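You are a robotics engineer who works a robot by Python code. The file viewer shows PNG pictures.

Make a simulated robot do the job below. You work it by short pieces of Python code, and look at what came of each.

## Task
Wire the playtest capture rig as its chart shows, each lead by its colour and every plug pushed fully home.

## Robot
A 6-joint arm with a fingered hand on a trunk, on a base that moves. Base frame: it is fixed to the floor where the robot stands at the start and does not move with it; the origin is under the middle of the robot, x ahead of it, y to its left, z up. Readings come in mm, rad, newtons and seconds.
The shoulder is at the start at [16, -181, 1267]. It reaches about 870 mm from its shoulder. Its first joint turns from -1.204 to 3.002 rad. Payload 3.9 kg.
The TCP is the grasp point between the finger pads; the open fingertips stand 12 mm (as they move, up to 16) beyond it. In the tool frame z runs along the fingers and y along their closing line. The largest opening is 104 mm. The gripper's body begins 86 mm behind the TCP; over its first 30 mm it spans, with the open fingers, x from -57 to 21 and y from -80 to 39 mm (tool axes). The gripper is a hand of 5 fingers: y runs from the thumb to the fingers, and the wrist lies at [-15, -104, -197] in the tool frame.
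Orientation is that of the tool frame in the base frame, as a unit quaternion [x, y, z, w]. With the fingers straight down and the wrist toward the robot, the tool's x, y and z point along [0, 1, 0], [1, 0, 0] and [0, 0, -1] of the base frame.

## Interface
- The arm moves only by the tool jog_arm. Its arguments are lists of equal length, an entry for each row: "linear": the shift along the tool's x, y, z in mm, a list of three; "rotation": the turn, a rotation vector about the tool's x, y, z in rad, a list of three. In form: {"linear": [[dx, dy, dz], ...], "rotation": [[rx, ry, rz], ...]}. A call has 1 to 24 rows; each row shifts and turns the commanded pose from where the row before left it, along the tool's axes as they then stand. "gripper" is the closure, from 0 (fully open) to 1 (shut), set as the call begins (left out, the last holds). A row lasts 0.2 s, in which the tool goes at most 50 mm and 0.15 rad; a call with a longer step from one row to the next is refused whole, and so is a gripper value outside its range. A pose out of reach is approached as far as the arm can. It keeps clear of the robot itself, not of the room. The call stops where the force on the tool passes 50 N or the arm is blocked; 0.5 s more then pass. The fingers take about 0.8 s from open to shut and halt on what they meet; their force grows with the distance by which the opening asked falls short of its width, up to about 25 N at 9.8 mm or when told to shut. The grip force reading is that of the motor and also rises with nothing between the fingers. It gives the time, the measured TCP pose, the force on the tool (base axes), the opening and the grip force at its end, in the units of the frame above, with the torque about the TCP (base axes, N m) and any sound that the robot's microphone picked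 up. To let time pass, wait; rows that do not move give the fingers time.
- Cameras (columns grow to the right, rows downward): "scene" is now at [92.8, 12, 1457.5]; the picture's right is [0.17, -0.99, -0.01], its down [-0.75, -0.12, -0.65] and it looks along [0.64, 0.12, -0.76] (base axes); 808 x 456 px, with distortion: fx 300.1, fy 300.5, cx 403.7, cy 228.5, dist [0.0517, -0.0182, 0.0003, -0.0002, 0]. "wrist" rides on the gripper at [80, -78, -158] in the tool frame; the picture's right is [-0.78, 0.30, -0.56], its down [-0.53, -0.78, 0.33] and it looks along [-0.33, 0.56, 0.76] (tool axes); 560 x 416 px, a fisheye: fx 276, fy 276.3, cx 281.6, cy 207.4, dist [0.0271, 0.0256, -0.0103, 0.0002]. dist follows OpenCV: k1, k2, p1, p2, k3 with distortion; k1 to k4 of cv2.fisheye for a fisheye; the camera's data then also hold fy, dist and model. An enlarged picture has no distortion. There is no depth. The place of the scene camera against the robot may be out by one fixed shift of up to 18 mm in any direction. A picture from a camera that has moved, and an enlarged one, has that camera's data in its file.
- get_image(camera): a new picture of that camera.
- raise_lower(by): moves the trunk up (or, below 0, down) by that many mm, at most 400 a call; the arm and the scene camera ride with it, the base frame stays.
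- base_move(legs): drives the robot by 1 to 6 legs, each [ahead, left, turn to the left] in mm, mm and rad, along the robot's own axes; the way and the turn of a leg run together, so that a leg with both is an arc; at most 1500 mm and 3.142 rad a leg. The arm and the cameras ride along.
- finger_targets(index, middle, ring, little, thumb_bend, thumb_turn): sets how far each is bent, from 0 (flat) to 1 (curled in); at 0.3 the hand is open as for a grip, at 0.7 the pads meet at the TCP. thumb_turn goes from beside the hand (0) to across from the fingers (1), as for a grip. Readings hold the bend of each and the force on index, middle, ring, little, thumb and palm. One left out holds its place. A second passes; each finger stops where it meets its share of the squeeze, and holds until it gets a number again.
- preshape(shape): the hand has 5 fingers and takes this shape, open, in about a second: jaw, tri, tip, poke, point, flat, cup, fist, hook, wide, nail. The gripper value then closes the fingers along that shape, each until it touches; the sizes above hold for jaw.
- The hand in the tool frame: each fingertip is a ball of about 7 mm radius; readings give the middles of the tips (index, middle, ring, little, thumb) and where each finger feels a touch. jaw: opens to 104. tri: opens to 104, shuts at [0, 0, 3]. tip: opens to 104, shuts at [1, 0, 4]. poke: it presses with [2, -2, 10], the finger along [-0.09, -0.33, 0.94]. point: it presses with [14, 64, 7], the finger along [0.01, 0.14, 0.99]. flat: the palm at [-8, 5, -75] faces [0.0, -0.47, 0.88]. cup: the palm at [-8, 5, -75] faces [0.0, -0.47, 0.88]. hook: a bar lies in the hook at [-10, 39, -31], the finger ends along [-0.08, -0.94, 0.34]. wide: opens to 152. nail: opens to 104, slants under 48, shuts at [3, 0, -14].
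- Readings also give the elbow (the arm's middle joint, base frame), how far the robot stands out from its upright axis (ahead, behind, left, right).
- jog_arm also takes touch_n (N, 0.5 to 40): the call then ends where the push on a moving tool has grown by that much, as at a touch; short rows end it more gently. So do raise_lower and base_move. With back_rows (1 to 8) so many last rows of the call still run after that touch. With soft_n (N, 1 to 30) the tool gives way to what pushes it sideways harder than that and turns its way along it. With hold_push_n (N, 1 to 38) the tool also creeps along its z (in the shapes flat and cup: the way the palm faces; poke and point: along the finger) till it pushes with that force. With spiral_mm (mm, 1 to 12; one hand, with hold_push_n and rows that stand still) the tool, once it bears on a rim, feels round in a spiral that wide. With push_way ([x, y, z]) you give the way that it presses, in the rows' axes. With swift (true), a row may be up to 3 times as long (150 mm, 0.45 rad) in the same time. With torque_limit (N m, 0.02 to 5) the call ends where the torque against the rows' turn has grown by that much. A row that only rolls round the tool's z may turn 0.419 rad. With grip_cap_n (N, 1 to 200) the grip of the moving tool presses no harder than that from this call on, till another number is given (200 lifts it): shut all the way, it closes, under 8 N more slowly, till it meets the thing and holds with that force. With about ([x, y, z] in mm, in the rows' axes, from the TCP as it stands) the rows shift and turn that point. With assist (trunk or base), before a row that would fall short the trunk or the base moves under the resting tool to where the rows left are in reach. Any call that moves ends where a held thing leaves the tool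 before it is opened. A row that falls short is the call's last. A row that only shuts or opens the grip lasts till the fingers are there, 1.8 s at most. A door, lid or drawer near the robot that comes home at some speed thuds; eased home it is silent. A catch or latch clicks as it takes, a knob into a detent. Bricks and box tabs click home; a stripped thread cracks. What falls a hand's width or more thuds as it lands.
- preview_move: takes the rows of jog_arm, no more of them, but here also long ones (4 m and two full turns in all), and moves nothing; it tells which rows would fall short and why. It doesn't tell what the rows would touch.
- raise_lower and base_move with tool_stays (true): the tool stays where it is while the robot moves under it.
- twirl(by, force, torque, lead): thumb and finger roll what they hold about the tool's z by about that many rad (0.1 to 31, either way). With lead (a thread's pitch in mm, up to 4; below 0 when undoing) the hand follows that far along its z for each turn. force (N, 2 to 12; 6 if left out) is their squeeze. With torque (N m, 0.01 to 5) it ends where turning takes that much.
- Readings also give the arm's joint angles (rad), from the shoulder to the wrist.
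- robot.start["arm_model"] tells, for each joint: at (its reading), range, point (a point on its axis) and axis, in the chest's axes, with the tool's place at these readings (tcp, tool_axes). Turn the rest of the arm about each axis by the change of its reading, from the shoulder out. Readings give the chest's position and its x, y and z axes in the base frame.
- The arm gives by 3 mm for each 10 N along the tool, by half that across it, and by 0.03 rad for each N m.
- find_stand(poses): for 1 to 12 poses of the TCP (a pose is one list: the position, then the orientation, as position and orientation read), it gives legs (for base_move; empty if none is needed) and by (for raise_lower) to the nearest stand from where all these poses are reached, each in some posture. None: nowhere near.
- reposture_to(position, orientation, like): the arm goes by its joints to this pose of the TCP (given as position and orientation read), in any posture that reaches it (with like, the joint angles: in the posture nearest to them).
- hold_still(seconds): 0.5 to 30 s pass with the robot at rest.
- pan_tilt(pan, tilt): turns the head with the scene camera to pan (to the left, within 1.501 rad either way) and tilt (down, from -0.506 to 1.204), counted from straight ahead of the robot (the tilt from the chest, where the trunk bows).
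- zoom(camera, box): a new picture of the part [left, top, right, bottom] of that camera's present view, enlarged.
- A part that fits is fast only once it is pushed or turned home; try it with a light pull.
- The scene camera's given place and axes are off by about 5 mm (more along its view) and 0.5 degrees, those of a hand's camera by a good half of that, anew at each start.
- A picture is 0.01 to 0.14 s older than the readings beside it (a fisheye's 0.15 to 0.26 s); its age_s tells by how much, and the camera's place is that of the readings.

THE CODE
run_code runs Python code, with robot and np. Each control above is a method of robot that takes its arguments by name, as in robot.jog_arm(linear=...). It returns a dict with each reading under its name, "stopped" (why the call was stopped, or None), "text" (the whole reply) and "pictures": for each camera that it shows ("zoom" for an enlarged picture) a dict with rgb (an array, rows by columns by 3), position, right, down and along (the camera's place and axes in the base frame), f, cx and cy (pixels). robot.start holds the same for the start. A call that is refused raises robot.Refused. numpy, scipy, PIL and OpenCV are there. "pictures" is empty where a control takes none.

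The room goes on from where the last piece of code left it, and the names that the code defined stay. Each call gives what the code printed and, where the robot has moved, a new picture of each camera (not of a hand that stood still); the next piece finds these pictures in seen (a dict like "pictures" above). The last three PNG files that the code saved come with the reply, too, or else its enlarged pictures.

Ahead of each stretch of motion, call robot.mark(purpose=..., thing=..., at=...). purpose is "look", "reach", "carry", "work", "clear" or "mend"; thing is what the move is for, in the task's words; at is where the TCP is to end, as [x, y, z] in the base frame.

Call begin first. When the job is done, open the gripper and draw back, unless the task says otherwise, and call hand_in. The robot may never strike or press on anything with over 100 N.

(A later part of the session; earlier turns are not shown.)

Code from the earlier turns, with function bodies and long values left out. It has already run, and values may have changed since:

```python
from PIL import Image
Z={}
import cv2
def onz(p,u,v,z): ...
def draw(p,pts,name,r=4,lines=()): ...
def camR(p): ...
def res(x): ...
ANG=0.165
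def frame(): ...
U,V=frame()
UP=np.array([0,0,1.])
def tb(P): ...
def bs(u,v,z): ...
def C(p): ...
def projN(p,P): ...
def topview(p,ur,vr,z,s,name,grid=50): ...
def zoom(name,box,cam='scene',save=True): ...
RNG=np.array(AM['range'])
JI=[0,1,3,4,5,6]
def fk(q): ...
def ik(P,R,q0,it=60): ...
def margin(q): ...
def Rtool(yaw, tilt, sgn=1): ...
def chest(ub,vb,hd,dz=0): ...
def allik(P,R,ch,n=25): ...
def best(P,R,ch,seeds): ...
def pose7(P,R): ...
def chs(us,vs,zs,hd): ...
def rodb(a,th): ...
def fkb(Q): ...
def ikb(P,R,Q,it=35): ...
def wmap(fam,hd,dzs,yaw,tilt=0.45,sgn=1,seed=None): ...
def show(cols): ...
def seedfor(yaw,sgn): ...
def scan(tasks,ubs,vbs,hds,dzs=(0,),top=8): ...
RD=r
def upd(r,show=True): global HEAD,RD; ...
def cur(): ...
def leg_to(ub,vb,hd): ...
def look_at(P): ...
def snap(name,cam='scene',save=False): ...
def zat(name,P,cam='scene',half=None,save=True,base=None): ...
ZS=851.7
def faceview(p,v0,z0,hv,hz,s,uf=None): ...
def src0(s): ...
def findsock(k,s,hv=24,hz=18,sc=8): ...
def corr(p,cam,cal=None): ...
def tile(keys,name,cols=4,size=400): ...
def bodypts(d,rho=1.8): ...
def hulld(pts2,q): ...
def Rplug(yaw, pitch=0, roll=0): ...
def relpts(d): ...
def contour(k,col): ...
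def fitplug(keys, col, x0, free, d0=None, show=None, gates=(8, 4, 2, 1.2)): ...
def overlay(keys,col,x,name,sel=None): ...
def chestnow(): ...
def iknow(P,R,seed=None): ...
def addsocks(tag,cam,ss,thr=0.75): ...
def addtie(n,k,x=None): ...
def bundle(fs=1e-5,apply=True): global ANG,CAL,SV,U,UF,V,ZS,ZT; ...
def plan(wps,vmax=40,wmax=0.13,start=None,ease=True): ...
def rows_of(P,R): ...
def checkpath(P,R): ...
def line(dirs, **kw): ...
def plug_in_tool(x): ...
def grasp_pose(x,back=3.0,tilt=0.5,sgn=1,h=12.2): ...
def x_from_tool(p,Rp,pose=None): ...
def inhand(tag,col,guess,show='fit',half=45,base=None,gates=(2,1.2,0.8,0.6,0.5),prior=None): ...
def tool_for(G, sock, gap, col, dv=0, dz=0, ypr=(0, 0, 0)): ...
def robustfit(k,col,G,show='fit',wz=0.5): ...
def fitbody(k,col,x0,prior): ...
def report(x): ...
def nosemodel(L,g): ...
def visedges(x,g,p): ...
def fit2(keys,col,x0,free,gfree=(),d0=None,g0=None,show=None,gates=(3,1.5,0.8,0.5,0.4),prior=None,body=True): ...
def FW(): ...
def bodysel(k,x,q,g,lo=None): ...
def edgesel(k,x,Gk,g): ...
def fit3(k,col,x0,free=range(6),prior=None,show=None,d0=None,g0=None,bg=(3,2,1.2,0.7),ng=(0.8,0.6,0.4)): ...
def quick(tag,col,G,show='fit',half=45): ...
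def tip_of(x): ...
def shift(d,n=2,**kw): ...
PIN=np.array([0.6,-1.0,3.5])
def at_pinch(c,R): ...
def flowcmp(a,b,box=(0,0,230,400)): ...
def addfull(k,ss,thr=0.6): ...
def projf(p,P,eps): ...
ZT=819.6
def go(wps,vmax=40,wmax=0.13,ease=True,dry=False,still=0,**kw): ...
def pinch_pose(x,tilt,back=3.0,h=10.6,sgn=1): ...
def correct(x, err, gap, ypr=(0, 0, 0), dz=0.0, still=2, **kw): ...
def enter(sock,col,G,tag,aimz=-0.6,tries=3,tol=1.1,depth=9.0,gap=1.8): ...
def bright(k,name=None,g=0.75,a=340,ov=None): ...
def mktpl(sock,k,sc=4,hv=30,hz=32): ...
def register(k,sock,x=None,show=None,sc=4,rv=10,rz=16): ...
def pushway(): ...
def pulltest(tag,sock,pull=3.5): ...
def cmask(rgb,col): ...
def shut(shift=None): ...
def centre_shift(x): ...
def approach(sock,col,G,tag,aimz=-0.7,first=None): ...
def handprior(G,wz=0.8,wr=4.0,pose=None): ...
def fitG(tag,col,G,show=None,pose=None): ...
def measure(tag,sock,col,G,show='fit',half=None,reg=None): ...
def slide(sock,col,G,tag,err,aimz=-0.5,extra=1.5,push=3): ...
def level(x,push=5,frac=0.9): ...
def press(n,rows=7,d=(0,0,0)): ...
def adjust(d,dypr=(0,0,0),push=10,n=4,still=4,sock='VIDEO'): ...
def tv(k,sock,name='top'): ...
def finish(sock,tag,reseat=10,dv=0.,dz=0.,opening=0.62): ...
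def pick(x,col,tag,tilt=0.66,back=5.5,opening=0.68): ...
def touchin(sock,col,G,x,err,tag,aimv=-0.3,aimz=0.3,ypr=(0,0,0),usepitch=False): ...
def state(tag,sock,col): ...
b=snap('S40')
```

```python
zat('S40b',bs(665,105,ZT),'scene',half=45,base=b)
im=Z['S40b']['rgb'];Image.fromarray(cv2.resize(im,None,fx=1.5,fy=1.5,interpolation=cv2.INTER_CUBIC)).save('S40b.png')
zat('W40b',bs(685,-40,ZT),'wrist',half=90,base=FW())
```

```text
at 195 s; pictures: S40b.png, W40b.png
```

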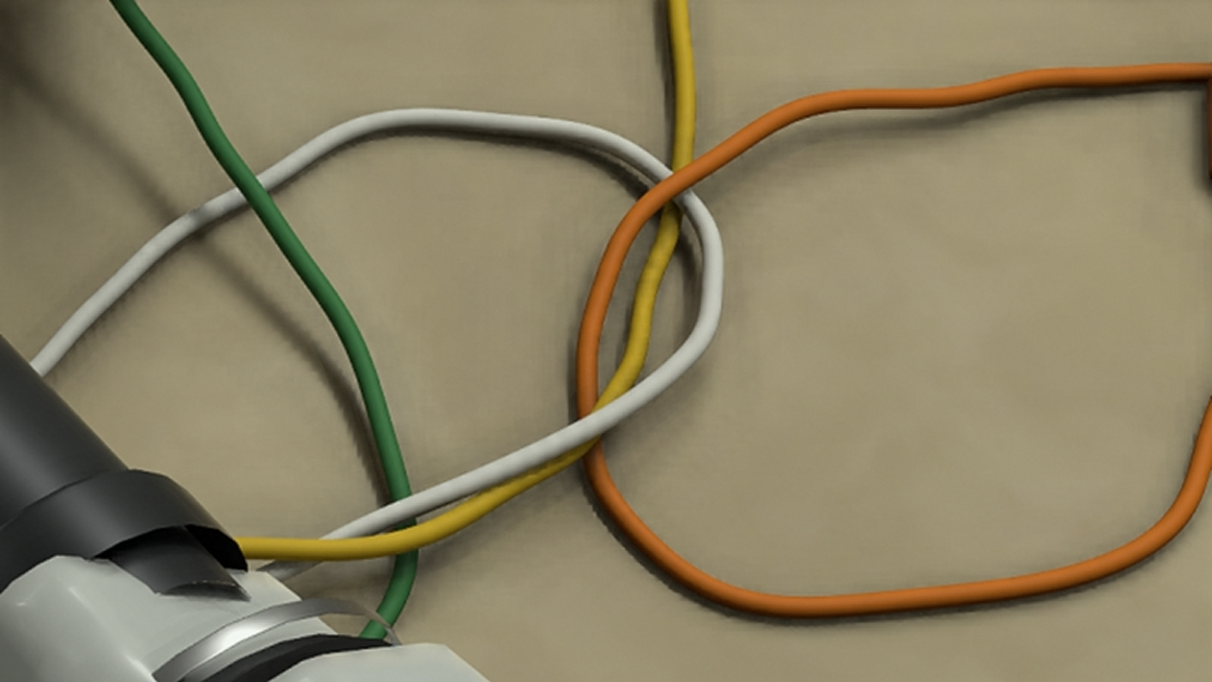

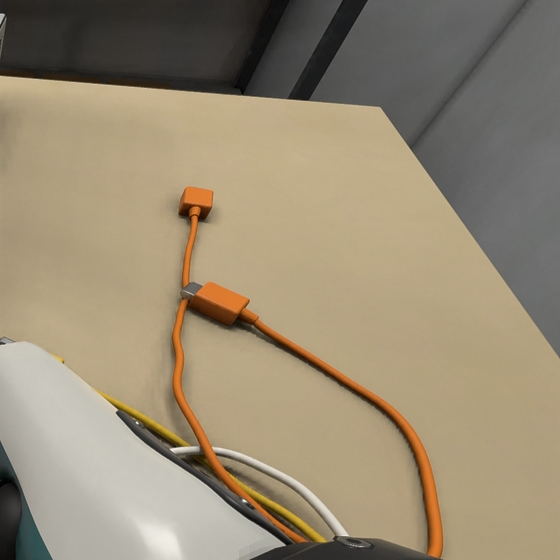

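```python
print(RD['fingertips']);print(RD['joint angles'],RD['elbow'] if 'elbow' in RD else [k for k in RD])
print(RNG)
# locate o1, y1, o2
zat('S40o1',bs(680,-188,ZT+6),'scene',half=40,base=b,save=False)
zat('W40o1',bs(680,-188,ZT+6),'wrist',half=45,base=FW(),save=False)
for k in ['S40o1','W40o1']:
    x,e,m=fit3(k,'o',[680,-188,ZT+6.5,-1.6,0,0],free=[0,1,3],bg=(10,6,3,2,1.2),ng=(),show='f'+k);print(k,x[:6],e,m)
```

```text
[[0.0, 27.1, 3.1], [-8.9, -4.3, -47.4], [-24.4, -7.0, -55.0], [-36.8, -8.1, -61.9], [0.3, -27.0, 1.9]]
[0.339, 0.305, 0.0, 1.093, -0.614, -1.161, 2.295] [355.1, 327.7, 1028.7]
[[-1.152  2.967]
 [-0.401  2.566]
 [ 0.     0.   ]
 [ 0.035  2.513]
 [-2.862  2.862]
 [-2.007  2.007]
 [-3.002  3.002]]
S40o1 [ 677.124 -180.783  826.1     -1.683    0.       0.   ] 0.451 92
W40o1 [ 679.66  -182.007  826.1     -1.716    0.       0.   ] 0.478 60
at 195 s; pictures: fS40o1.png, fW40o1.png
```

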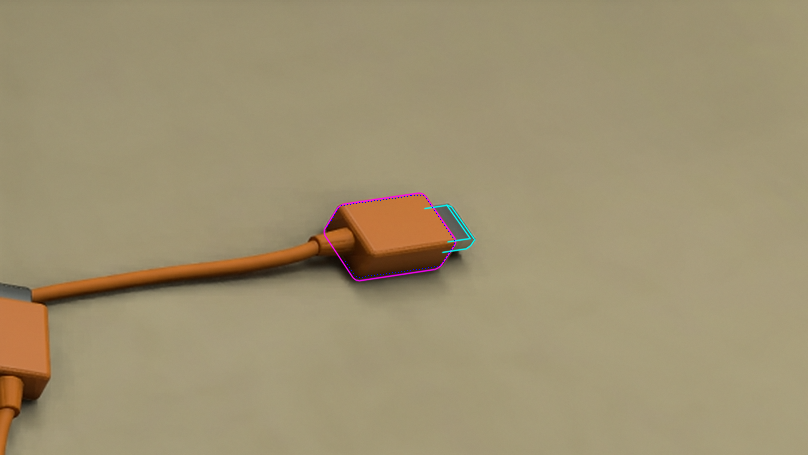

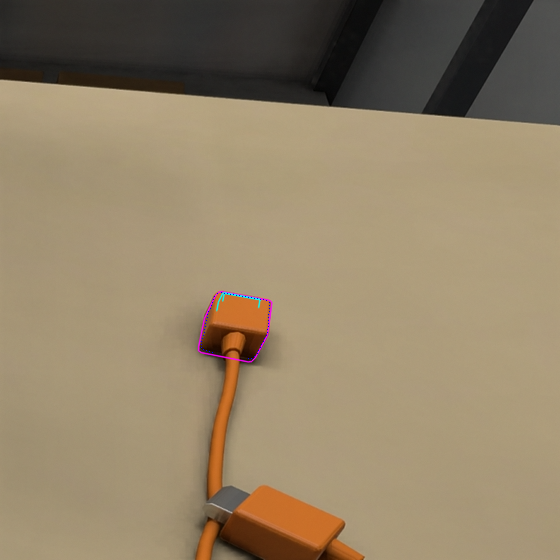

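```python
xo1=np.array([678.4,-181.4,ZT+6.5,-1.70,0,0])
zat('S40y1',bs(788,33,ZT+6),'scene',half=40,base=b,save=False)
xy1,e,m=fit3('S40y1','y',[788,33,ZT+6.5,-0.35,0,0],free=[0,1,3],bg=(10,6,3,2,1.2),ng=(),show='fy1');print(xy1[:6],e,m)
print('chest z',RD['chest position'])
for tl in (0.0,0.2,0.4):
  print('tilt',tl)
  tasks=[((678,-181,ZT+12),-1.7,tl,-1),((770,-40,ZT+130),-1.2,tl,-1),((785,110,ZT+12),-0.5,tl,-1),((788,33,ZT+12),-0.35,0.66,1),((720,-60,ZT+60),-0.5,0.66,1)]
  scan(tasks,[130,160,190],[0,50,100,150,200,250,300],[0.2,0.4,0.6],dzs=(50,),top=5)
```

```text
[781.278  36.572 826.1    -0.332   0.      0.   ] 0.232 72
chest z [61.6, 471.4, 1317.2]
tilt 0.0
(190, 300, 0.2, 50) [0.93 0.8  0.68 0.4  0.44]
(160, 300, 0.2, 50) [1.1  0.77 0.71 0.37 0.48]
(130, 300, 0.4, 50) [0.71 1.01 0.79 0.35 0.39]
(160, 300, 0.4, 50) [0.47 0.86 0.79 0.38 0.34]
(190, 250, 0.2, 50) [0.9  0.72 0.63 0.32 0.42]
tilt 0.2
(190, 300, 0.2, 50) [0.97 0.79 0.71 0.4  0.44]
(160, 300, 0.2, 50) [1.1  0.78 0.69 0.37 0.48]
(130, 300, 0.4, 50) [0.78 0.91 0.93 0.35 0.39]
(160, 300, 0.4, 50) [0.56 0.78 0.94 0.38 0.34]
(190, 250, 0.2, 50) [0.89 0.7  0.59 0.32 0.42]
tilt 0.4
(190, 300, 0.2, 50) [1.   0.76 0.67 0.4  0.44]
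(160, 300, 0.2, 50) [1.05 0.81 0.66 0.37 0.48]
(130, 300, 0.4, 50) [0.87 0.86 0.9  0.35 0.39]
(160, 300, 0.4, 50) [0.69 0.73 0.93 0.38 0.34]
(190, 250, 0.2, 50) [0.92 0.72 0.54 0.32 0.42]
at 195 s; pictures: fy1.png
```

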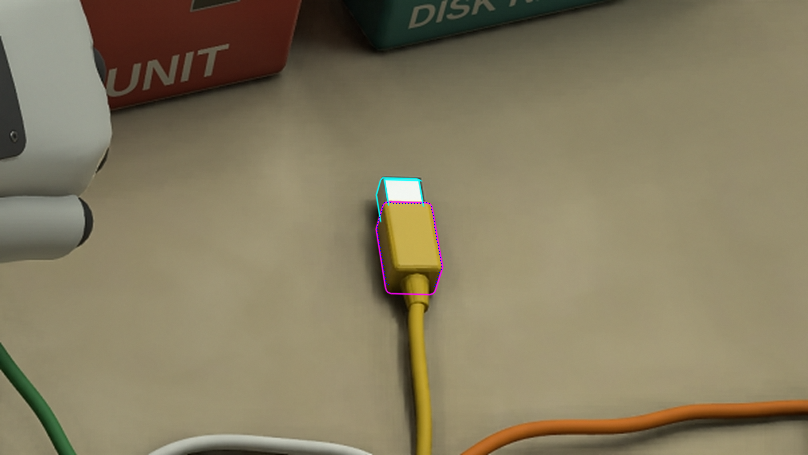

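```python
P,R=cur()
robot.mark(purpose='clear',thing='green plug in IN',at=bs(815,183,ZS+75).tolist())
r=go([(P+25*UP-12*U,R),(bs(812,183,ZS+75),R)],vmax=30,gripper=0.62)
if r['stopped']: r=go([(bs(812,183,ZS+75),R)],vmax=30)
Pg,Rg=pinch_pose(xo1,0.3,back=2,h=11.6,sgn=-1)
robot.mark(purpose='reach',thing='orange plug o1',at=Pg.tolist())
upd(robot.base_move(legs=[leg_to(150,300,0.4)]))
r=go([(Pg+70*UP+20*V+15*U,Rtool(-1.9,0.2,-1)),(Pg+30*UP,Rg)],vmax=40,wmax=0.14,still=2,gripper=0.62)
zat('W41',bs(*xo1[:3]),'wrist',half=50,base=FW(),save=False)
x,e,m=fit3('W41','o',xo1,free=[0,1,3],bg=(6,3,2,1.2,0.7),ng=(0.8,0.6,0.4),show='fit1');print(x[:6],e,m)
```

```text
t 196.5 stop None tcp [810.7 182.9 937.3] F [ 0.5 -0.7 -0.1] w 42.5 gf 0.1 q [ 0.22  0.36  1.48 -0.52 -1.41  2.16] snd []
t 199.1 stop None tcp [799.9  24.9 936.8] F [0.  0.  0.1] w 42.5 gf 0.0 q [ 0.22  0.36  1.48 -0.52 -1.41  2.16] snd []
rows 13 margins [ 0.6   0.61  0.62  0.65  0.68  0.73  0.79  0.78  0.7   0.47 -1.   -1.   -1.    0.47] [-0.686  1.248  0.     1.569  0.258 -0.656  1.179]
NOT MOVED
Traceback (most recent call last):
  File "code108", line 8, in <module>
    r=go([(Pg+70*UP+20*V+15*U,Rtool(-1.9,0.2,-1)),(Pg+30*UP,Rg)],vmax=40,wmax=0.14,still=2,gripper=0.62)
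  File "code62", line 8, in go
    if not dry: print('NOT MOVED');raise RuntimeError('path')
                                   ^^^^^^^^^^^^^^^^^^^^^^^^^^
RuntimeError: path
at 199 s; pictures: scene, wrist
```

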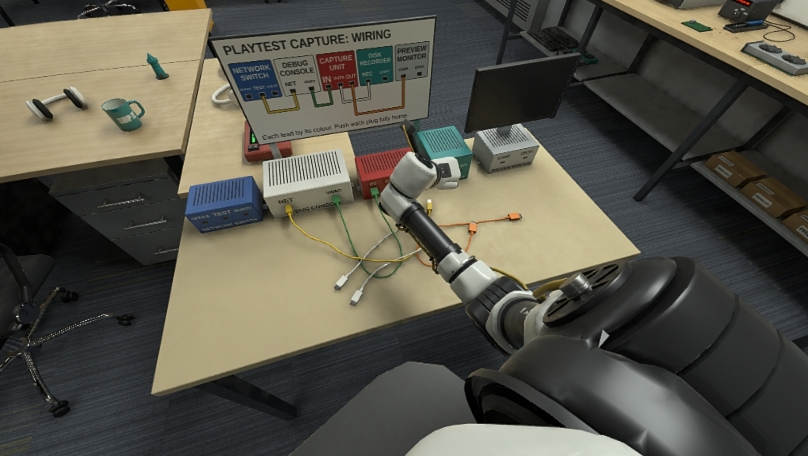

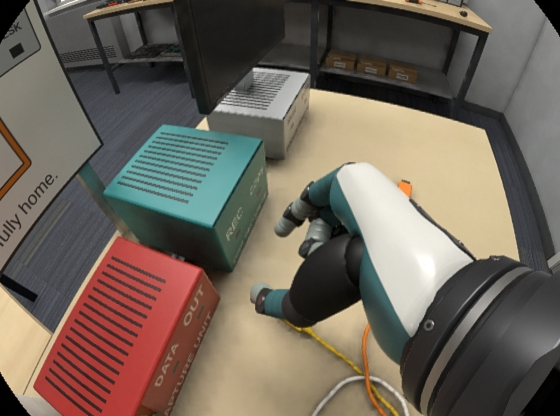

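```python
b=snap('S41')
zat('S41a',bs(670,240,ZT),'scene',half=80,base=b)
def qpath(wps,**kw):
    P,R=plan(wps,**kw);q=np.array(RD['joint angles']);c,Rc=chestnow()
    for p,r_ in zip(P,R):
        q,e=ik(Rc.T@(p-c),Rc.T@r_,q,40);print(tb(p).round(0),q[JI].round(2),round(e,4))
qpath([(Pg+70*UP+20*V+15*U,Rtool(-1.9,0.2,-1)),(Pg+30*UP,Rg),(Pg,Rg)])
print()
qpath([(Pg+50*UP+10*V+5*U,Rg),(Pg,Rg)])
```

```text
[800.  25. 937.] [ 0.22  0.36  1.47 -0.51 -1.4   2.16] 0.0
[795.  15. 937.] [ 0.19  0.4   1.51 -0.46 -1.4   2.11] 0.0
[785.  -4. 936.] [ 0.12  0.48  1.57 -0.37 -1.39  2.  ] 0.0
[776. -23. 936.] [ 0.06  0.57  1.62 -0.27 -1.37  1.91] 0.0
[766. -41. 934.] [-0.02  0.66  1.66 -0.17 -1.34  1.84] 0.0
[757. -58. 932.] [-0.09  0.76  1.69 -0.07 -1.3   1.77] 0.0
[748. -74. 930.] [-0.17  0.86  1.71  0.03 -1.25  1.72] 0.0
[739. -90. 927.] [-0.26  0.96  1.73  0.12 -1.19  1.67] 0.0001
[ 730. -105.  924.] [-0.36  1.08  1.73  0.2  -1.11  1.64] 0.0
[ 721. -119.  920.] [-0.48  1.2   1.73  0.28 -1.01  1.63] 0.0
[ 712. -133.  916.] [-0.69  1.4   1.71  0.33 -0.86  1.73] 0.0038
[ 703. -147.  910.] [-0.63  1.33  1.69  0.39 -0.86  1.47] 0.0476
[ 694. -160.  904.] [-0.68  1.37  1.68  0.44 -0.79  1.37] 0.0873
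[ 684. -174.  886.] [-0.74  1.35  1.62  0.34 -0.69  1.32] 0.0567
[ 680. -179.  854.] [-0.59  1.15  1.54  0.26 -0.68  1.05] 0.0
[ 680. -179.  835.] [-0.49  1.03  1.48  0.25 -0.7   0.91] 0.0

[800.  25. 937.] [ 0.22  0.36  1.47 -0.51 -1.4   2.16] 0.0
[794.  15. 937.] [ 0.18  0.4   1.51 -0.47 -1.4   2.11] 0.0
[781.  -5. 936.] [ 0.11  0.48  1.58 -0.38 -1.39  2.02] 0.0
[770. -23. 936.] [ 0.03  0.56  1.64 -0.3  -1.36  1.94] 0.0
[759. -41. 934.] [-0.05  0.66  1.69 -0.21 -1.33  1.88] 0.0
[749. -57. 932.] [-0.14  0.75  1.72 -0.12 -1.29  1.84] 0.0001
[740. -73. 930.] [-0.23  0.86  1.75 -0.04 -1.24  1.8 ] 0.0001
[731. -88. 927.] [-0.33  0.97  1.76  0.03 -1.17  1.78] 0.0
[ 723. -101.  923.] [-0.44  1.08  1.76  0.09 -1.09  1.77] 0.0
[ 715. -114.  919.] [-0.57  1.21  1.76  0.14 -0.99  1.8 ] 0.0001
[ 708. -127.  914.] [-0.74  1.38  1.74  0.16 -0.87  1.9 ] 0.0068
[ 702. -138.  908.] [-0.69  1.32  1.72  0.2  -0.83  1.67] 0.046
[ 696. -149.  902.] [-0.73  1.34  1.69  0.22 -0.77  1.57] 0.0691
[ 690. -159.  894.] [-0.74  1.34  1.66  0.26 -0.72  1.43] 0.0679
[ 685. -168.  886.] [-0.76  1.36  1.63  0.28 -0.67  1.31] 0.036
[ 681. -176.  853.] [-0.57  1.13  1.54  0.26 -0.7   1.02] 0.0
[ 680. -179.  835.] [-0.49  1.03  1.48  0.25 -0.7   0.91] 0.0
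at 199 s; pictures: S41a.png
```

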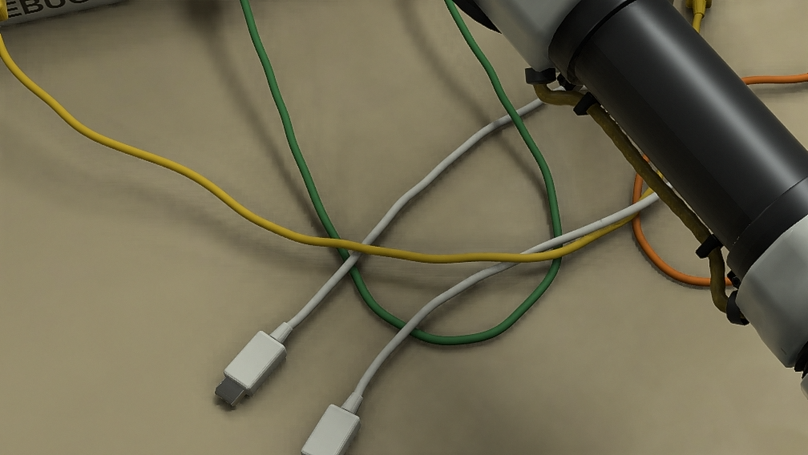

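```python
def simpath(stand,wps,q0=None,show=False):
    c,Rc=chest(*stand);P,R=plan(wps[1:],start=wps[0]);q=np.array(RD['joint angles']) if q0 is None else q0;Q=[];ms=[]
    for p,r_ in zip(P,R):
        q,e=ik(Rc.T@(p-c),Rc.T@r_,q,60);Q.append(q.copy());ms.append(margin(q) if e<3e-3 else -1)
    Q=np.array(Q)
    if show:
        for p,q,m in zip(P,Q,ms): print(tb(p).round(0),q[JI].round(2),round(m,2))
    return round(min(ms),2),round(np.abs(np.diff(Q,axis=0)).max(),2),round(Q[:,1].max(),2),round(np.abs(Q[:,5]).min(),2)
P0,R0=cur()
xp=np.array([785,105,ZT+6.5,-0.5,0,0])
Pp,Rp_=pinch_pose(xp,0.3,back=2,h=11,sgn=-1)
Py,Ry=pinch_pose(xy1,0.66,back=3,h=11.6)
for vb in (250,220,200,170,140,100):
  for ub in (150,):
    sh=bs(ub-150,vb-300,0)
    wps=[(P0+sh,R0),(Pg+60*UP,Rg),(Pg,Rg),(Pg+15*UP+55*U+15*V,Rtool(-1.45,0.3,-1)),(bs(790,-60,ZT+120),Rtool(-1.1,0.3,-1)),(bs(790,70,ZT+230),Rtool(-0.6,0.3,-1)),(bs(770,180,ZT+180),Rtool(-0.4,0.3,-1)),(Pp,Rp_),(Pp+80*UP,Rp_),(Py+50*UP,Ry),(Py,Ry),(bs(720,-60,ZT+50),Rtool(-0.5,0.66,1)),(bs(740,50,ZT+220),Rtool(0,0.66,1))]
    print(ub,vb,simpath((ub,vb,0.4,50),wps))
```

```text
150 250 (-1, np.float64(0.33), np.float64(1.36), np.float64(0.77))
150 220 (-1, np.float64(1.67), np.float64(2.57), np.float64(0.01))
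150 200 (np.float64(0.3), np.float64(0.21), np.float64(1.14), np.float64(0.81))
150 170 (np.float64(0.26), np.float64(0.2), np.float64(0.93), np.float64(0.81))
150 140 (np.float64(0.21), np.float64(0.2), np.float64(0.77), np.float64(0.8))
150 100 (np.float64(0.13), np.float64(0.22), np.float64(0.58), np.float64(0.79))
at 199 s; pictures: none, as the robot has not moved
```

```python
robot.mark(purpose='reach',thing='orange plug o1',at=Pg.tolist())
upd(robot.base_move(legs=[leg_to(150,180,0.4)]))
r=go([(Pg+65*UP+10*V+10*U,Rtool(-1.8,0.25,-1)),(Pg+30*UP,Rg)],vmax=40,wmax=0.14,still=2,gripper=0.62)
zat('W41',bs(*xo1[:3]),'wrist',half=50,base=FW(),save=False)
x,e,m=fit3('W41','o',xo1,free=[0,1,3],bg=(6,3,2,1.2,0.7),ng=(0.8,0.6,0.4),show='fit1');print(x[:6],e,m)
```

```text
t 201.4 stop None tcp [ 799.3 -105.4  937.5] F [ 0.6 -0.2  0.6] w 42.5 gf 0.2 q [ 0.22  0.36  1.48 -0.52 -1.41  2.16] snd []
t 205.3 stop None tcp [ 681.1 -180.6  864.2] F [-0.5 -0.  -0.7] w 42.5 gf 0.1 q [-0.29  0.79  1.78  0.08 -1.13  0.79] snd []
[ 679.876 -180.691  826.1     -1.689    0.       0.   ] 0.166 208
at 205 s; pictures: scene, wrist, fit1.png
```

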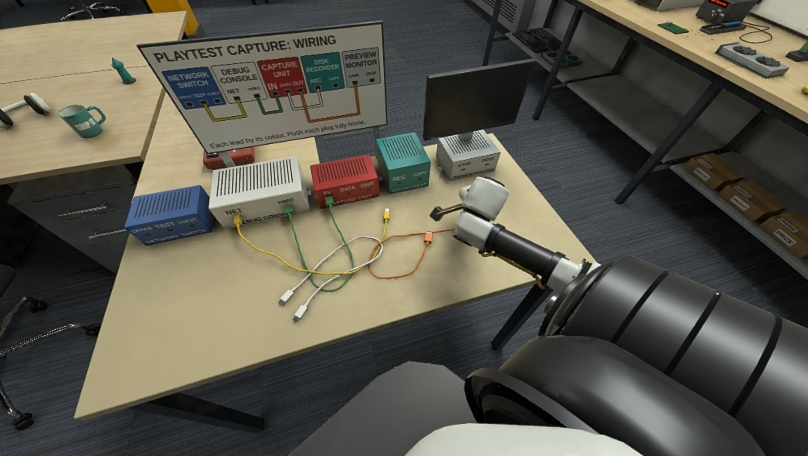

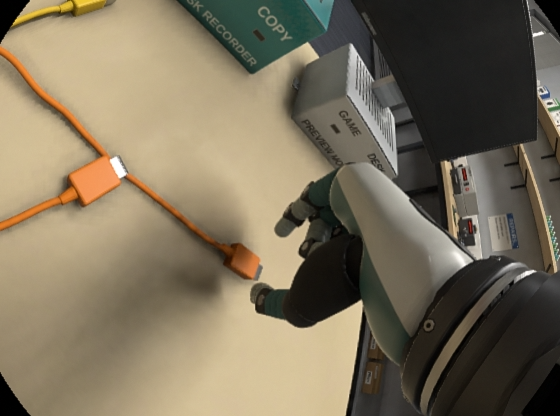

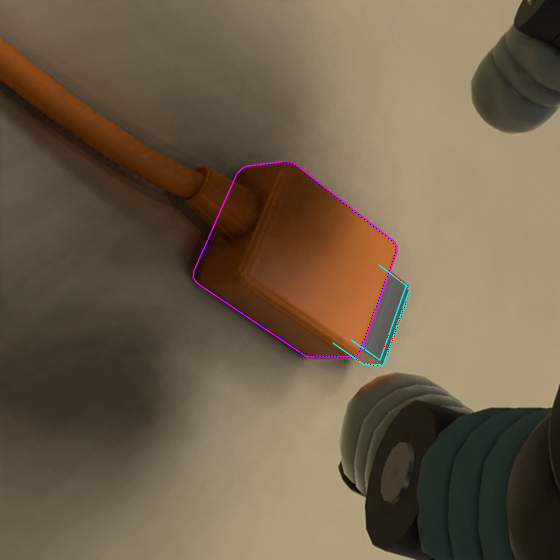

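```python
b=snap('S42')
zat('S42a',bs(680,170,ZT),'scene',half=110,base=b,save=False)
topview('S42a',(480,880),(-120,460),ZT+4,2,'tv')
xo1=x[:6].copy()
Pg,Rg=pinch_pose(xo1,0.3,back=2,h=11.0,sgn=-1)
r=go([(Pg+12*UP,Rg),(Pg,Rg)],vmax=12,gripper=0.66)
r=line([-0.7*UP]*5,touch_n=1.5);P,R=cur();print('pinch height',(P+R@PIN)[2]-ZT,r['finger forces'],r.get('touch'))
if not r['stopped']: line([0*UP]*2)
zat('W42',bs(*xo1[:3]),'wrist',half=45,base=FW(),save=False)
x,e,m=fit3('W42','o',xo1,free=[0,1,3],bg=(3,2,1.2,0.7),ng=(0.6,0.4),show='fit1');print(x[:6],e,m,plug_in_tool(x)[0])
shut(centre_shift(x))
zat('W42b',bs(*xo1[:3]),'wrist',half=45,base=FW())
```

```text
t 206.5 stop None tcp [ 681.  -177.1  834. ] F [-0.4  0.3  0.1] w 35.5 gf 0.2 q [-0.25  0.69  1.69  0.02 -1.07  0.72] snd []
t 207.9 stop stopped in row 4: the force on the tool changed by as much as was asked; the commanded pose now lies on the row's line, as far along as the tool got tcp [ 681.4 -176.3  833. ] F [-0.1 -0.6 -0.1] w 37.8 gf 0.1 q [-0.25  0.69  1.69  0.01 -1.06  0.71] snd []
pinch height 9.879194759814823 [0.0, 0.1, 0.0, 0.1, 0.0, 0.0] None
[ 677.144 -180.819  826.1     -1.697    0.       0.   ] 0.168 213 [-2.701 -3.755  8.068]
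t 209.3 stop None tcp [ 677.3 -175.5  831.8] F [-0.8 -0.3 -1. ] w 19.2 gf 25.8 q [-0.26  0.69  1.7   0.01 -1.06  0.72] snd []
[-0.1, 14.1, 4.4] [0.1, -16.1, 2.8] [[0.2, 10.5, 2.8], None, None, None, [-0.1, -10.7, 1.9]] [11.1, 0.0, 0.0, 0.1, 11.0, 0.1]
at 209 s; pictures: scene, wrist, tv.png, fit1.png, W42b.png
```

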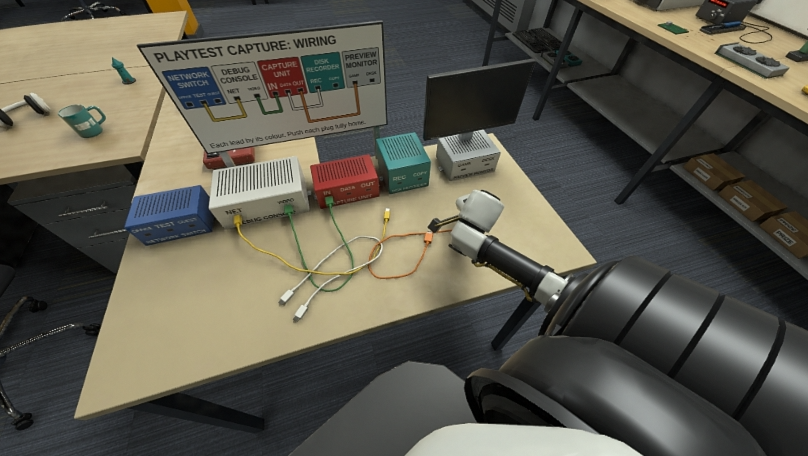

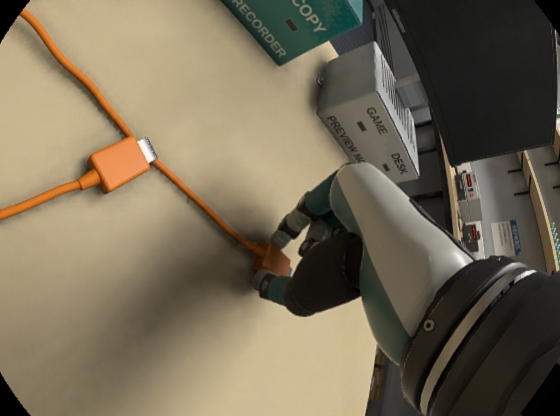

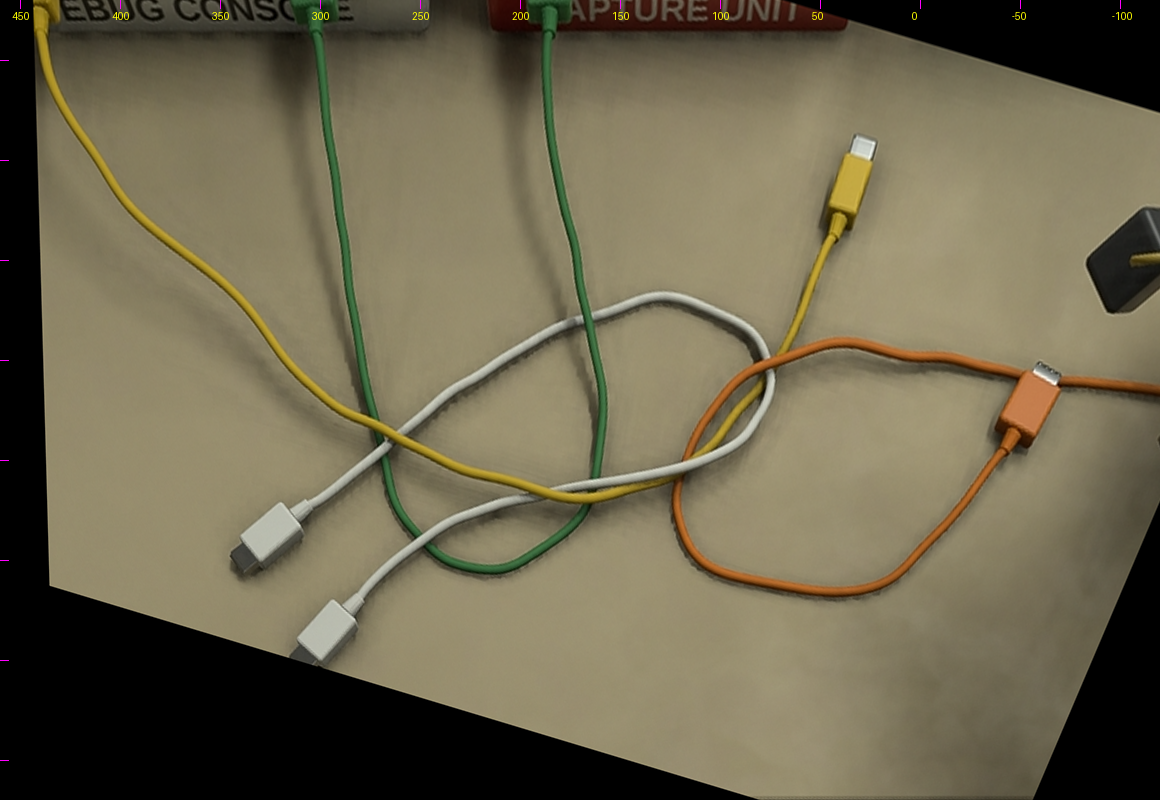

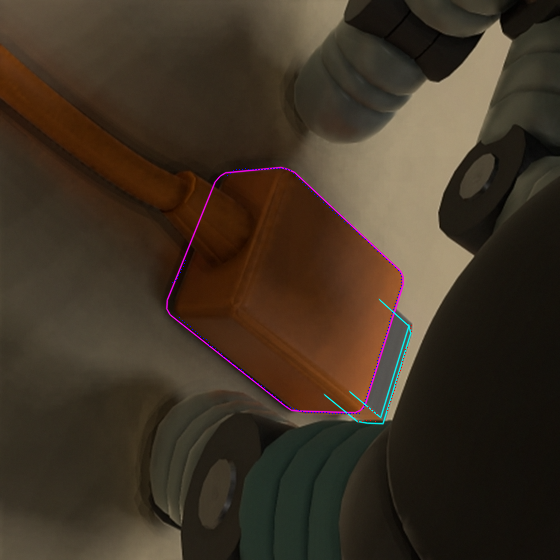

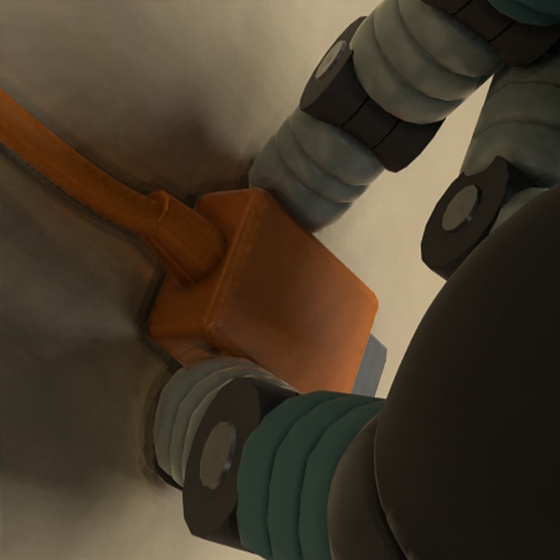

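```python
Pk,Rk=cur();zk=Pk[2]
xp=np.array([785,108,ZT+6.5,-0.5,0,0])
Pp,Rp_=pinch_pose(xp,0.3,back=4,h=9.5,sgn=-1)
robot.mark(purpose='carry',thing='orange plug o1, off the yellow lead',at=Pp.tolist())
r=go([(Pk+6*UP+10*U,Rk),(bs(735,-160,ZT+26),Rtool(-1.45,0.3,-1)),(bs(790,-70,ZT+130),Rtool(-1.1,0.3,-1)),(bs(790,70,ZT+240),Rtool(-0.7,0.3,-1)),(bs(778,165,ZT+170),Rtool(-0.55,0.3,-1)),(bs(780,140,ZT+95),Rtool(-0.55,0.3,-1))],vmax=36,wmax=0.13,still=2)
b=snap('S43')
zat('S43a',bs(700,100,ZT+20),'scene',half=100,base=b)
```

```text
t 214.4 stop None tcp [779.2 136.5 915.7] F [ 0.7  0.5 -0.3] w 16.3 gf 24.9 q [ 0.38  0.17  1.61  0.33 -1.3  -0.7 ] snd []
at 214 s; pictures: scene, wrist, S43a.png
```

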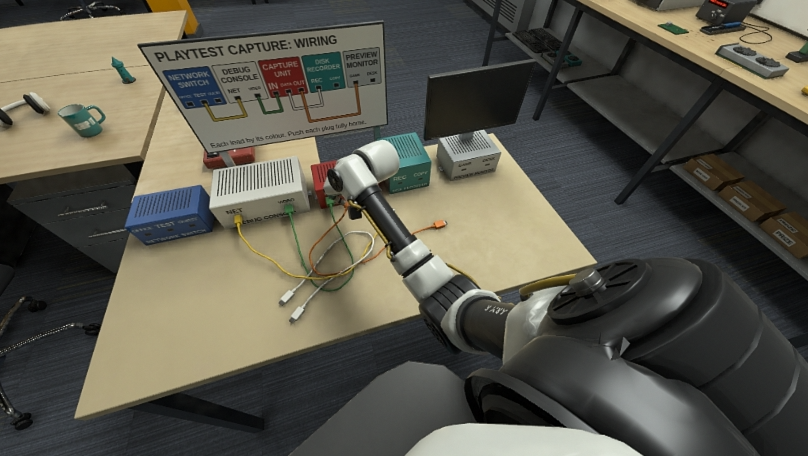

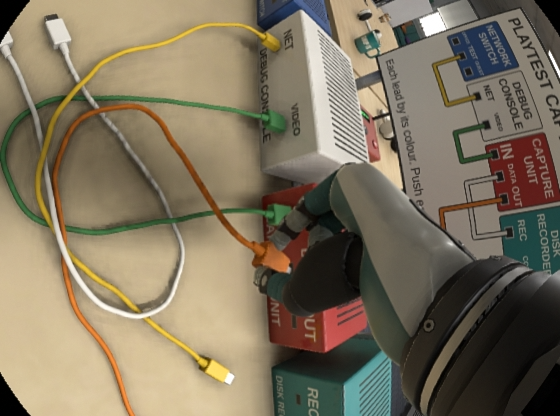

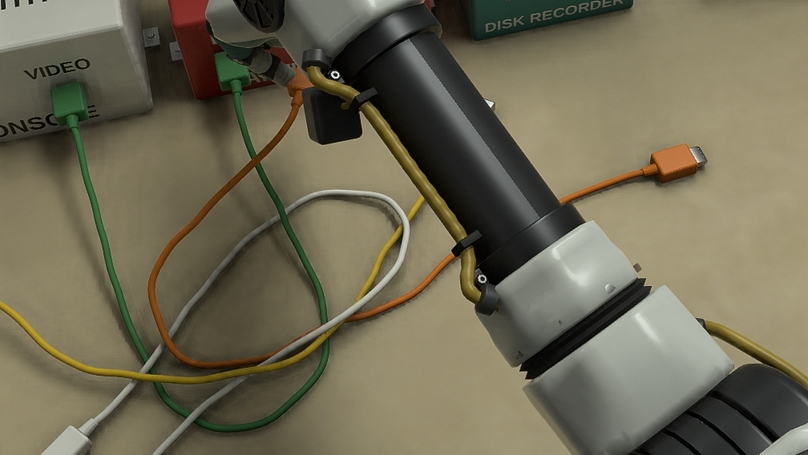

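```python
xp=np.array([790,102,ZT+6.5,-0.35,0,0])
Pp,Rp_=pinch_pose(xp,0.3,back=4,h=12,sgn=-1)
r=go([(Pp+30*UP+6*V,Rp_),(Pp+2*UP,Rp_)],vmax=24)
r=line([-1.0*UP]*8,touch_n=2.0);P,R=cur();print('pinch height',(P+R@PIN)[2]-ZT)
line([0*UP]*1)
zat('W44',bs(*xp[:3]),'wrist',half=60,base=FW())
```

```text
t 215.7 stop None tcp [787.6 105.2 836.4] F [-0.3  0.1 -1.2] w 16.2 gf 25.2 q [ 0.36  0.28  1.37  0.61 -1.12 -1.04] snd []
t 217.7 stop stopped in row 7: the force on the tool changed by as much as was asked; the commanded pose now lies on the row's line, as far along as the tool got tcp [786.8 105.6 832.5] F [-0.2 -0.2  0.8] w 16.0 gf 25.1 q [ 0.36  0.28  1.36  0.61 -1.11 -1.04] snd []
pinch height 9.383564375465426
t 218.1 stop None tcp [786.9 105.5 832.5] F [-0.1  0.4  0.2] w 16.0 gf 25.5 q [ 0.36  0.28  1.36  0.61 -1.11 -1.04] snd []
at 218 s; pictures: scene, wrist, W44.png
```

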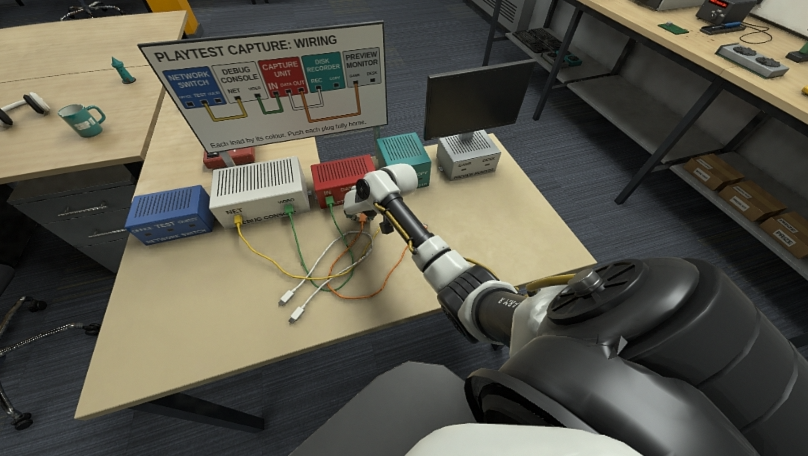

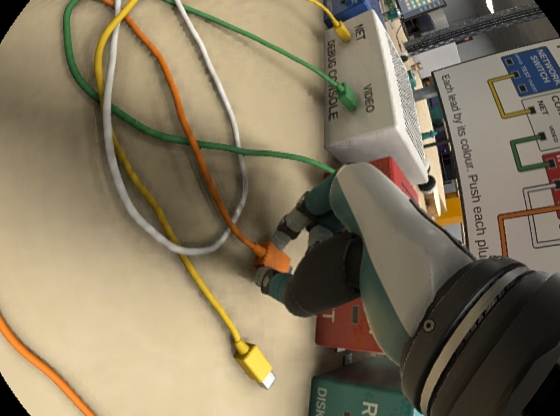

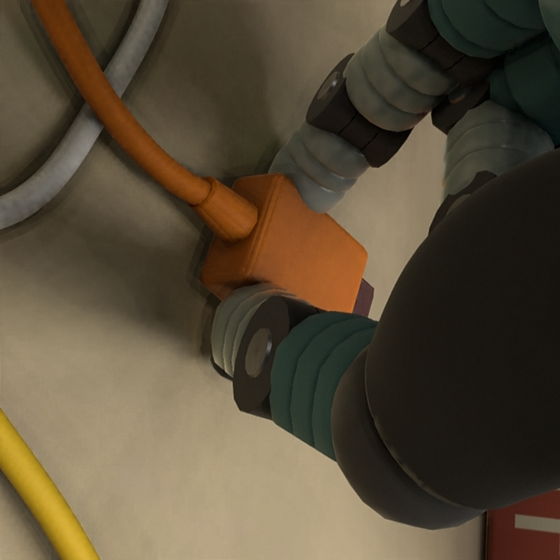

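```python
P,R=cur()
Py,Ry=pinch_pose(xy1,0.66,back=3,h=11.6)
robot.mark(purpose='clear',thing='orange plug o1',at=(P+70*UP).tolist())
r=line([0.3*UP,0.3*UP,0*UP],gripper=0.68)
robot.mark(purpose='reach',thing='yellow plug y1',at=Py.tolist())
wps=[(P+30*UP,R),(bs(770,85,ZT+90),Rtool(-1.3,0.2,-1)),(bs(765,55,ZT+90),Rtool(0.6,0.3,1)),(Py+36*UP-4*U,Ry)]
go(wps,dry=True)
r=go(wps,vmax=35,wmax=0.145,still=2)
b=snap('S45')
zat('W45',bs(*xy1[:3]),'wrist',half=55,base=FW(),save=False)
x,e,m=fit3('W45','y',xy1,free=[0,1,3],bg=(8,5,3,2,1.2,0.7),ng=(0.8,0.6,0.4),show='fit1');print(x[:6],e,m)
zat('S45a',bs(700,100,ZT+20),'scene',half=100,base=b)
```

```text
t 219.7 stop None tcp [787.1 106.4 834.5] F [-0.2  0.1  0.8] w 36.2 gf 0.1 q [ 0.36  0.27  1.36  0.61 -1.11 -1.04] snd []
rows 27 margins [0.68 0.69 0.68 0.66 0.64 0.62 0.59 0.56 0.54 0.52 0.52 0.52 0.51 0.51 0.5  0.49 0.49 0.48 0.48 0.47 0.45 0.42 0.41 0.39 0.38 0.37 0.37 0.36] [ 0.466 -0.038  0.     0.987 -0.92  -1.548  2.62 ]
t 223.0 stop None tcp [767.7  65.7 907.3] F [ 0.4  0.4 -0.3] w 36.2 gf 0.1 q [ 0.28  0.09  1.58 -0.41 -1.33  0.94] snd []
t 226.0 stop None tcp [772.8  39.3 867.9] F [0.1 0.8 1. ] w 36.2 gf 0.1 q [ 0.47 -0.04  0.99 -0.92 -1.55  2.62] snd []
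[780.826  29.763 826.1    -0.782   0.      0.   ] 0.116 199
at 226 s; pictures: scene, wrist, fit1.png, S45a.png
```

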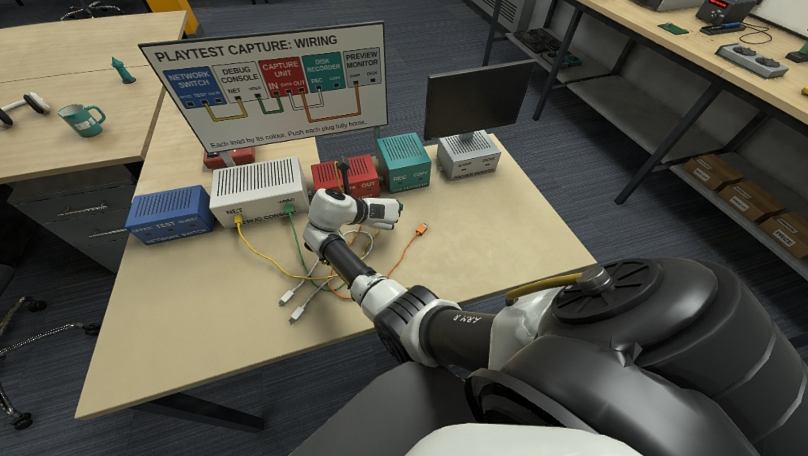

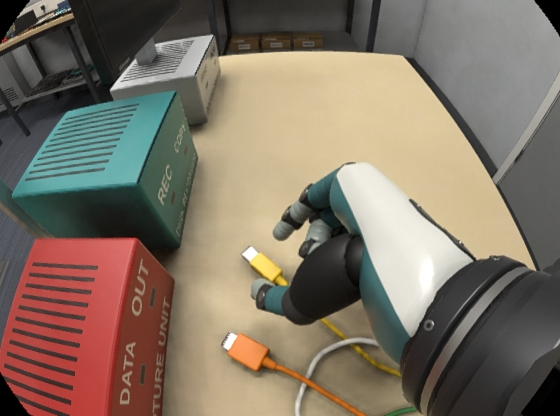

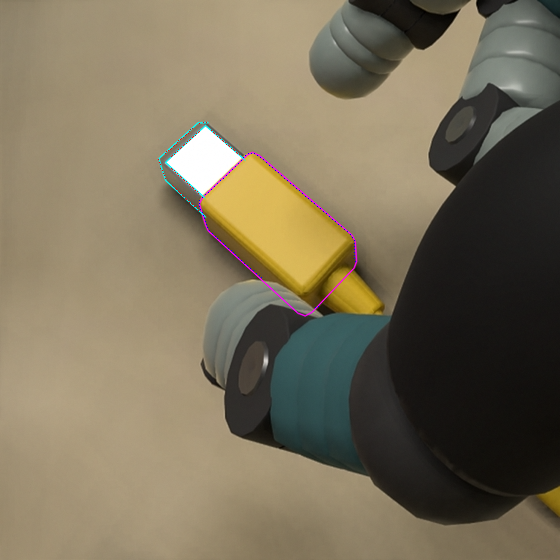

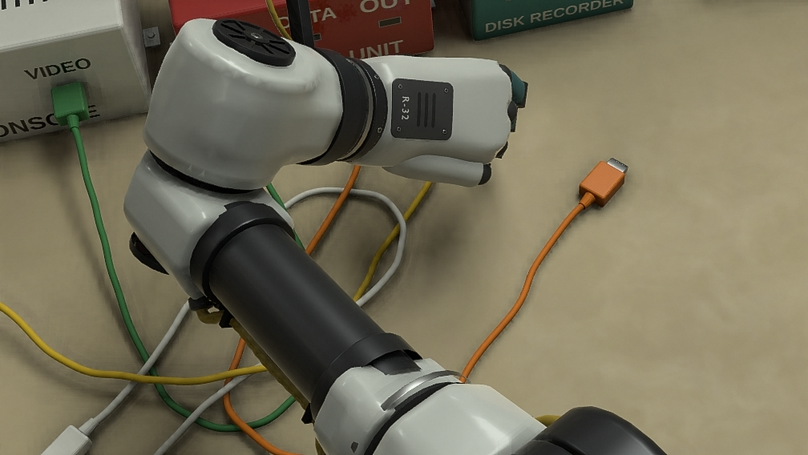

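```python
xy1=x[:6].copy()
Py,Ry=pinch_pose(xy1,0.66,back=3,h=11.6)
P0,R0=cur()
for hd in (0.4,0.2):
 for vb in (300,350,400,450):
  for ub in (150,180):
    wps=[(P0,R0),(Py+20*UP,Ry),(Py,Ry),(Py+20*UP,Ry),(bs(700,-20,ZT+55),Rtool(-0.7,0.66,1)),(bs(635,-10,ZT+80),Rtool(-0.6,0.66,1)),(bs(650,80,ZT+200),Rtool(-0.2,0.66,1)),(bs(740,300,ZT+280),Rtool(0,0.66,1))]
    print(ub,vb,hd,simpath((ub,vb,hd,50),wps))
print('TEST')
scan([((835,585,ZS+5),0,0.66,1),((790,585,ZS+5),0,0.66,1),((740,600,ZS+200),0,0.66,1),((835,585,ZS+5),0,0.45,1)],[150,180],[650,700,750,800,850],[0.2,0.4],dzs=(50,),top=12)
print([ (k,RD[k]) for k in RD if 'stand' in k or 'out' in k])
```

```text
150 300 0.4 (np.float64(0.02), np.float64(0.32), np.float64(0.27), np.float64(1.5))
180 300 0.4 (-1, np.float64(0.24), np.float64(0.27), np.float64(1.55))
150 350 0.4 (np.float64(0.06), np.float64(0.3), np.float64(0.44), np.float64(1.47))
180 350 0.4 (np.float64(0.03), np.float64(0.23), np.float64(0.45), np.float64(1.53))
150 400 0.4 (np.float64(0.02), np.float64(0.29), np.float64(0.67), np.float64(1.43))
180 400 0.4 (-1, np.float64(0.24), np.float64(0.72), np.float64(1.48))
150 450 0.4 (-1, np.float64(0.37), np.float64(2.57), np.float64(1.05))
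180 450 0.4 (-1, np.float64(0.36), np.float64(2.57), np.float64(1.1))
150 300 0.2 (-1, np.float64(0.51), np.float64(0.06), np.float64(1.37))
180 300 0.2 (-1, np.float64(0.34), np.float64(0.05), np.float64(1.41))
150 350 0.2 (-1, np.float64(1.13), np.float64(0.17), np.float64(1.33))
180 350 0.2 (-1, np.float64(0.31), np.float64(0.17), np.float64(1.38))
150 400 0.2 (-1, np.float64(1.12), np.float64(0.31), np.float64(1.24))
180 400 0.2 (-1, np.float64(0.3), np.float64(0.32), np.float64(1.35))
150 450 0.2 (-1, np.float64(0.48), np.float64(0.47), np.float64(1.23))
180 450 0.2 (np.float64(0.07), np.float64(0.31), np.float64(0.51), np.float64(1.3))
TEST
(150, 850, 0.2, 50) [0.48 0.47 0.38 0.48]
(180, 850, 0.2, 50) [0.48 0.46 0.35 0.48]
(150, 800, 0.2, 50) [0.4  0.37 0.27 0.4 ]
(150, 750, 0.4, 50) [0.5  0.47 0.26 0.51]
(150, 700, 0.4, 50) [0.41 0.37 0.25 0.42]
(180, 750, 0.4, 50) [0.48 0.45 0.24 0.49]
(180, 800, 0.2, 50) [0.38 0.36 0.23 0.39]
(150, 800, 0.4, 50) [0.59 0.57 0.21 0.6 ]
(180, 700, 0.4, 50) [0.38 0.34 0.19 0.4 ]
(180, 800, 0.4, 50) [0.58 0.56 0.18 0.59]
(150, 850, 0.4, 50) [0.69 0.69 0.18 0.69]
(180, 850, 0.4, 50) [0.69 0.68 0.13 0.62]
[("joints allow a turn about the tool's z of", [0.524, -2.094]), ('stands out', [549.0, 288.0, 293.0, 400.0])]
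at 226 s; pictures: none, as the robot has not moved
```

```python
def qat(stand,P,R,q0=None):
    c,Rc=chest(*stand);q,e=ik(Rc.T@(P-c),Rc.T@R,np.array(RD['joint angles']) if q0 is None else q0,100);return q[JI].round(2),round(margin(q),2) if e<3e-3 else -1
for stand in [(150,180,0.4,50),(150,300,0.4,50),(150,380,0.4,50),(120,380,0.4,50),(90,380,0.4,50),(120,380,0.4,0),(120,380,0.4,100),(120,450,0.3,50),(120,450,0.3,0)]:
    for tl in (0.45,0.66):
        print(stand,tl,*qat(stand,*pinch_pose(xy1,tl,back=3,h=11.6)))
```

```text
(150, 180, 0.4, 50) 0.45 [ 0.91  0.02  0.26 -0.58 -1.64  2.99] -1
(150, 180, 0.4, 50) 0.66 [ 0.92 -0.02  0.11 -0.77 -1.56  3.  ] -1
(150, 300, 0.4, 50) 0.45 [ 0.8   0.2   0.41 -0.52 -1.59  2.83] 0.17
(150, 300, 0.4, 50) 0.66 [ 0.71  0.16  0.47 -0.68 -1.56  3.  ] 0.0
(150, 380, 0.4, 50) 0.45 [ 0.76  0.33  0.42 -0.46 -1.52  2.74] 0.26
(150, 380, 0.4, 50) 0.66 [ 0.64  0.29  0.53 -0.61 -1.5   2.92] 0.08
(120, 380, 0.4, 50) 0.45 [ 1.    0.32  0.03 -0.53 -1.32  2.8 ] -1
(120, 380, 0.4, 50) 0.66 [ 0.99  0.29  0.03 -0.74 -1.22  3.  ] -1
(90, 380, 0.4, 50) 0.45 [ 0.75  0.32  0.53 -0.42 -1.56  2.64] -1
(90, 380, 0.4, 50) 0.66 [ 0.69  0.3   0.53 -0.58 -1.47  2.85] -1
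(120, 380, 0.4, 0) 0.45 [ 0.9   0.35  0.32 -0.49 -1.54  2.7 ] 0.29
(120, 380, 0.4, 0) 0.66 [ 0.75  0.31  0.52 -0.62 -1.55  2.85] 0.16
(120, 380, 0.4, 100) 0.45 [ 0.66  0.3   0.53 -0.4  -1.5   2.7 ] -1
(120, 380, 0.4, 100) 0.66 [ 0.85  0.27  0.03 -0.68 -1.22  3.  ] -1
(120, 450, 0.3, 50) 0.45 [ 0.74  0.33  0.53 -0.44 -1.49  2.57] -1
(120, 450, 0.3, 50) 0.66 [ 0.83  0.31  0.21 -0.69 -1.25  2.91] -1
(120, 450, 0.3, 0) 0.45 [ 0.85  0.35  0.46 -0.48 -1.51  2.56] -1
(120, 450, 0.3, 0) 0.66 [ 1.01  0.32  0.03 -0.75 -1.25  2.93] -1
at 226 s; pictures: none, as the robot has not moved
```

```python
xa=xy1.copy();xa[3]=-0.70
Py,Ry=pinch_pose(xa,0.66,back=3,h=11.6)
for stand in [(160,370,0.4,50),(170,370,0.4,50)]:
    print(qat(stand,Py,Ry))
    wps=[(P0,R0),(Py+20*UP,Ry),(Py,Ry),(Py+20*UP,Ry),(bs(700,-20,ZT+55),Rtool(-0.55,0.66,1)),(bs(640,-10,ZT+80),Rtool(-0.4,0.66,1)),(bs(660,80,ZT+200),Rtool(-0.1,0.66,1)),(bs(740,250,ZT+250),Rtool(0,0.66,1))]
    print(simpath(stand,wps))
robot.mark(purpose='reach',thing='yellow plug y1',at=Py.tolist())
r=upd(robot.base_move(legs=[leg_to(160,370,0.4)],tool_stays=True))
print(tb([*RD['robot x, y, heading'][:2],0]),RD['robot x, y, heading'][2]-ANG)
r=go([(Py+20*UP-1*U,Ry)],vmax=15,still=2,gripper=0.71)
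zat('W46',bs(*xy1[:3]),'wrist',half=50,base=FW(),save=False)
x,e,m=fit3('W46','y',xy1,free=[0,1,3],bg=(5,3,2,1.2,0.7),ng=(0.8,0.6,0.4),show='fit1');print(x[:6],e,m)
```

```text
(array([ 0.51,  0.28,  0.76, -0.6 , -1.54,  2.84]), np.float64(0.16))
(np.float64(0.1), np.float64(0.26), np.float64(0.62), np.float64(1.48))
(array([ 0.46,  0.28,  0.83, -0.59, -1.57,  2.83]), np.float64(0.17))
(np.float64(0.09), np.float64(0.25), np.float64(0.63), np.float64(1.49))
t 230.3 stop None tcp [771.7  35.8 867.2] F [-0.4 -0.5 -0.2] w 36.2 gf 0.1 q [ 0.22  0.35  1.27 -0.55 -1.48  2.5 ] snd []
[165.897 364.868   0.   ] 0.395771872179922
t 231.6 stop None tcp [774.3  31.4 854.5] F [-0.1  0.1 -0.1] w 27.9 gf 0.1 q [ 0.46  0.29  0.88 -0.6  -1.62  2.79] snd []
[781.65   30.183 826.1    -0.782   0.      0.   ] 0.107 210
at 232 s; pictures: scene, wrist, fit1.png
```

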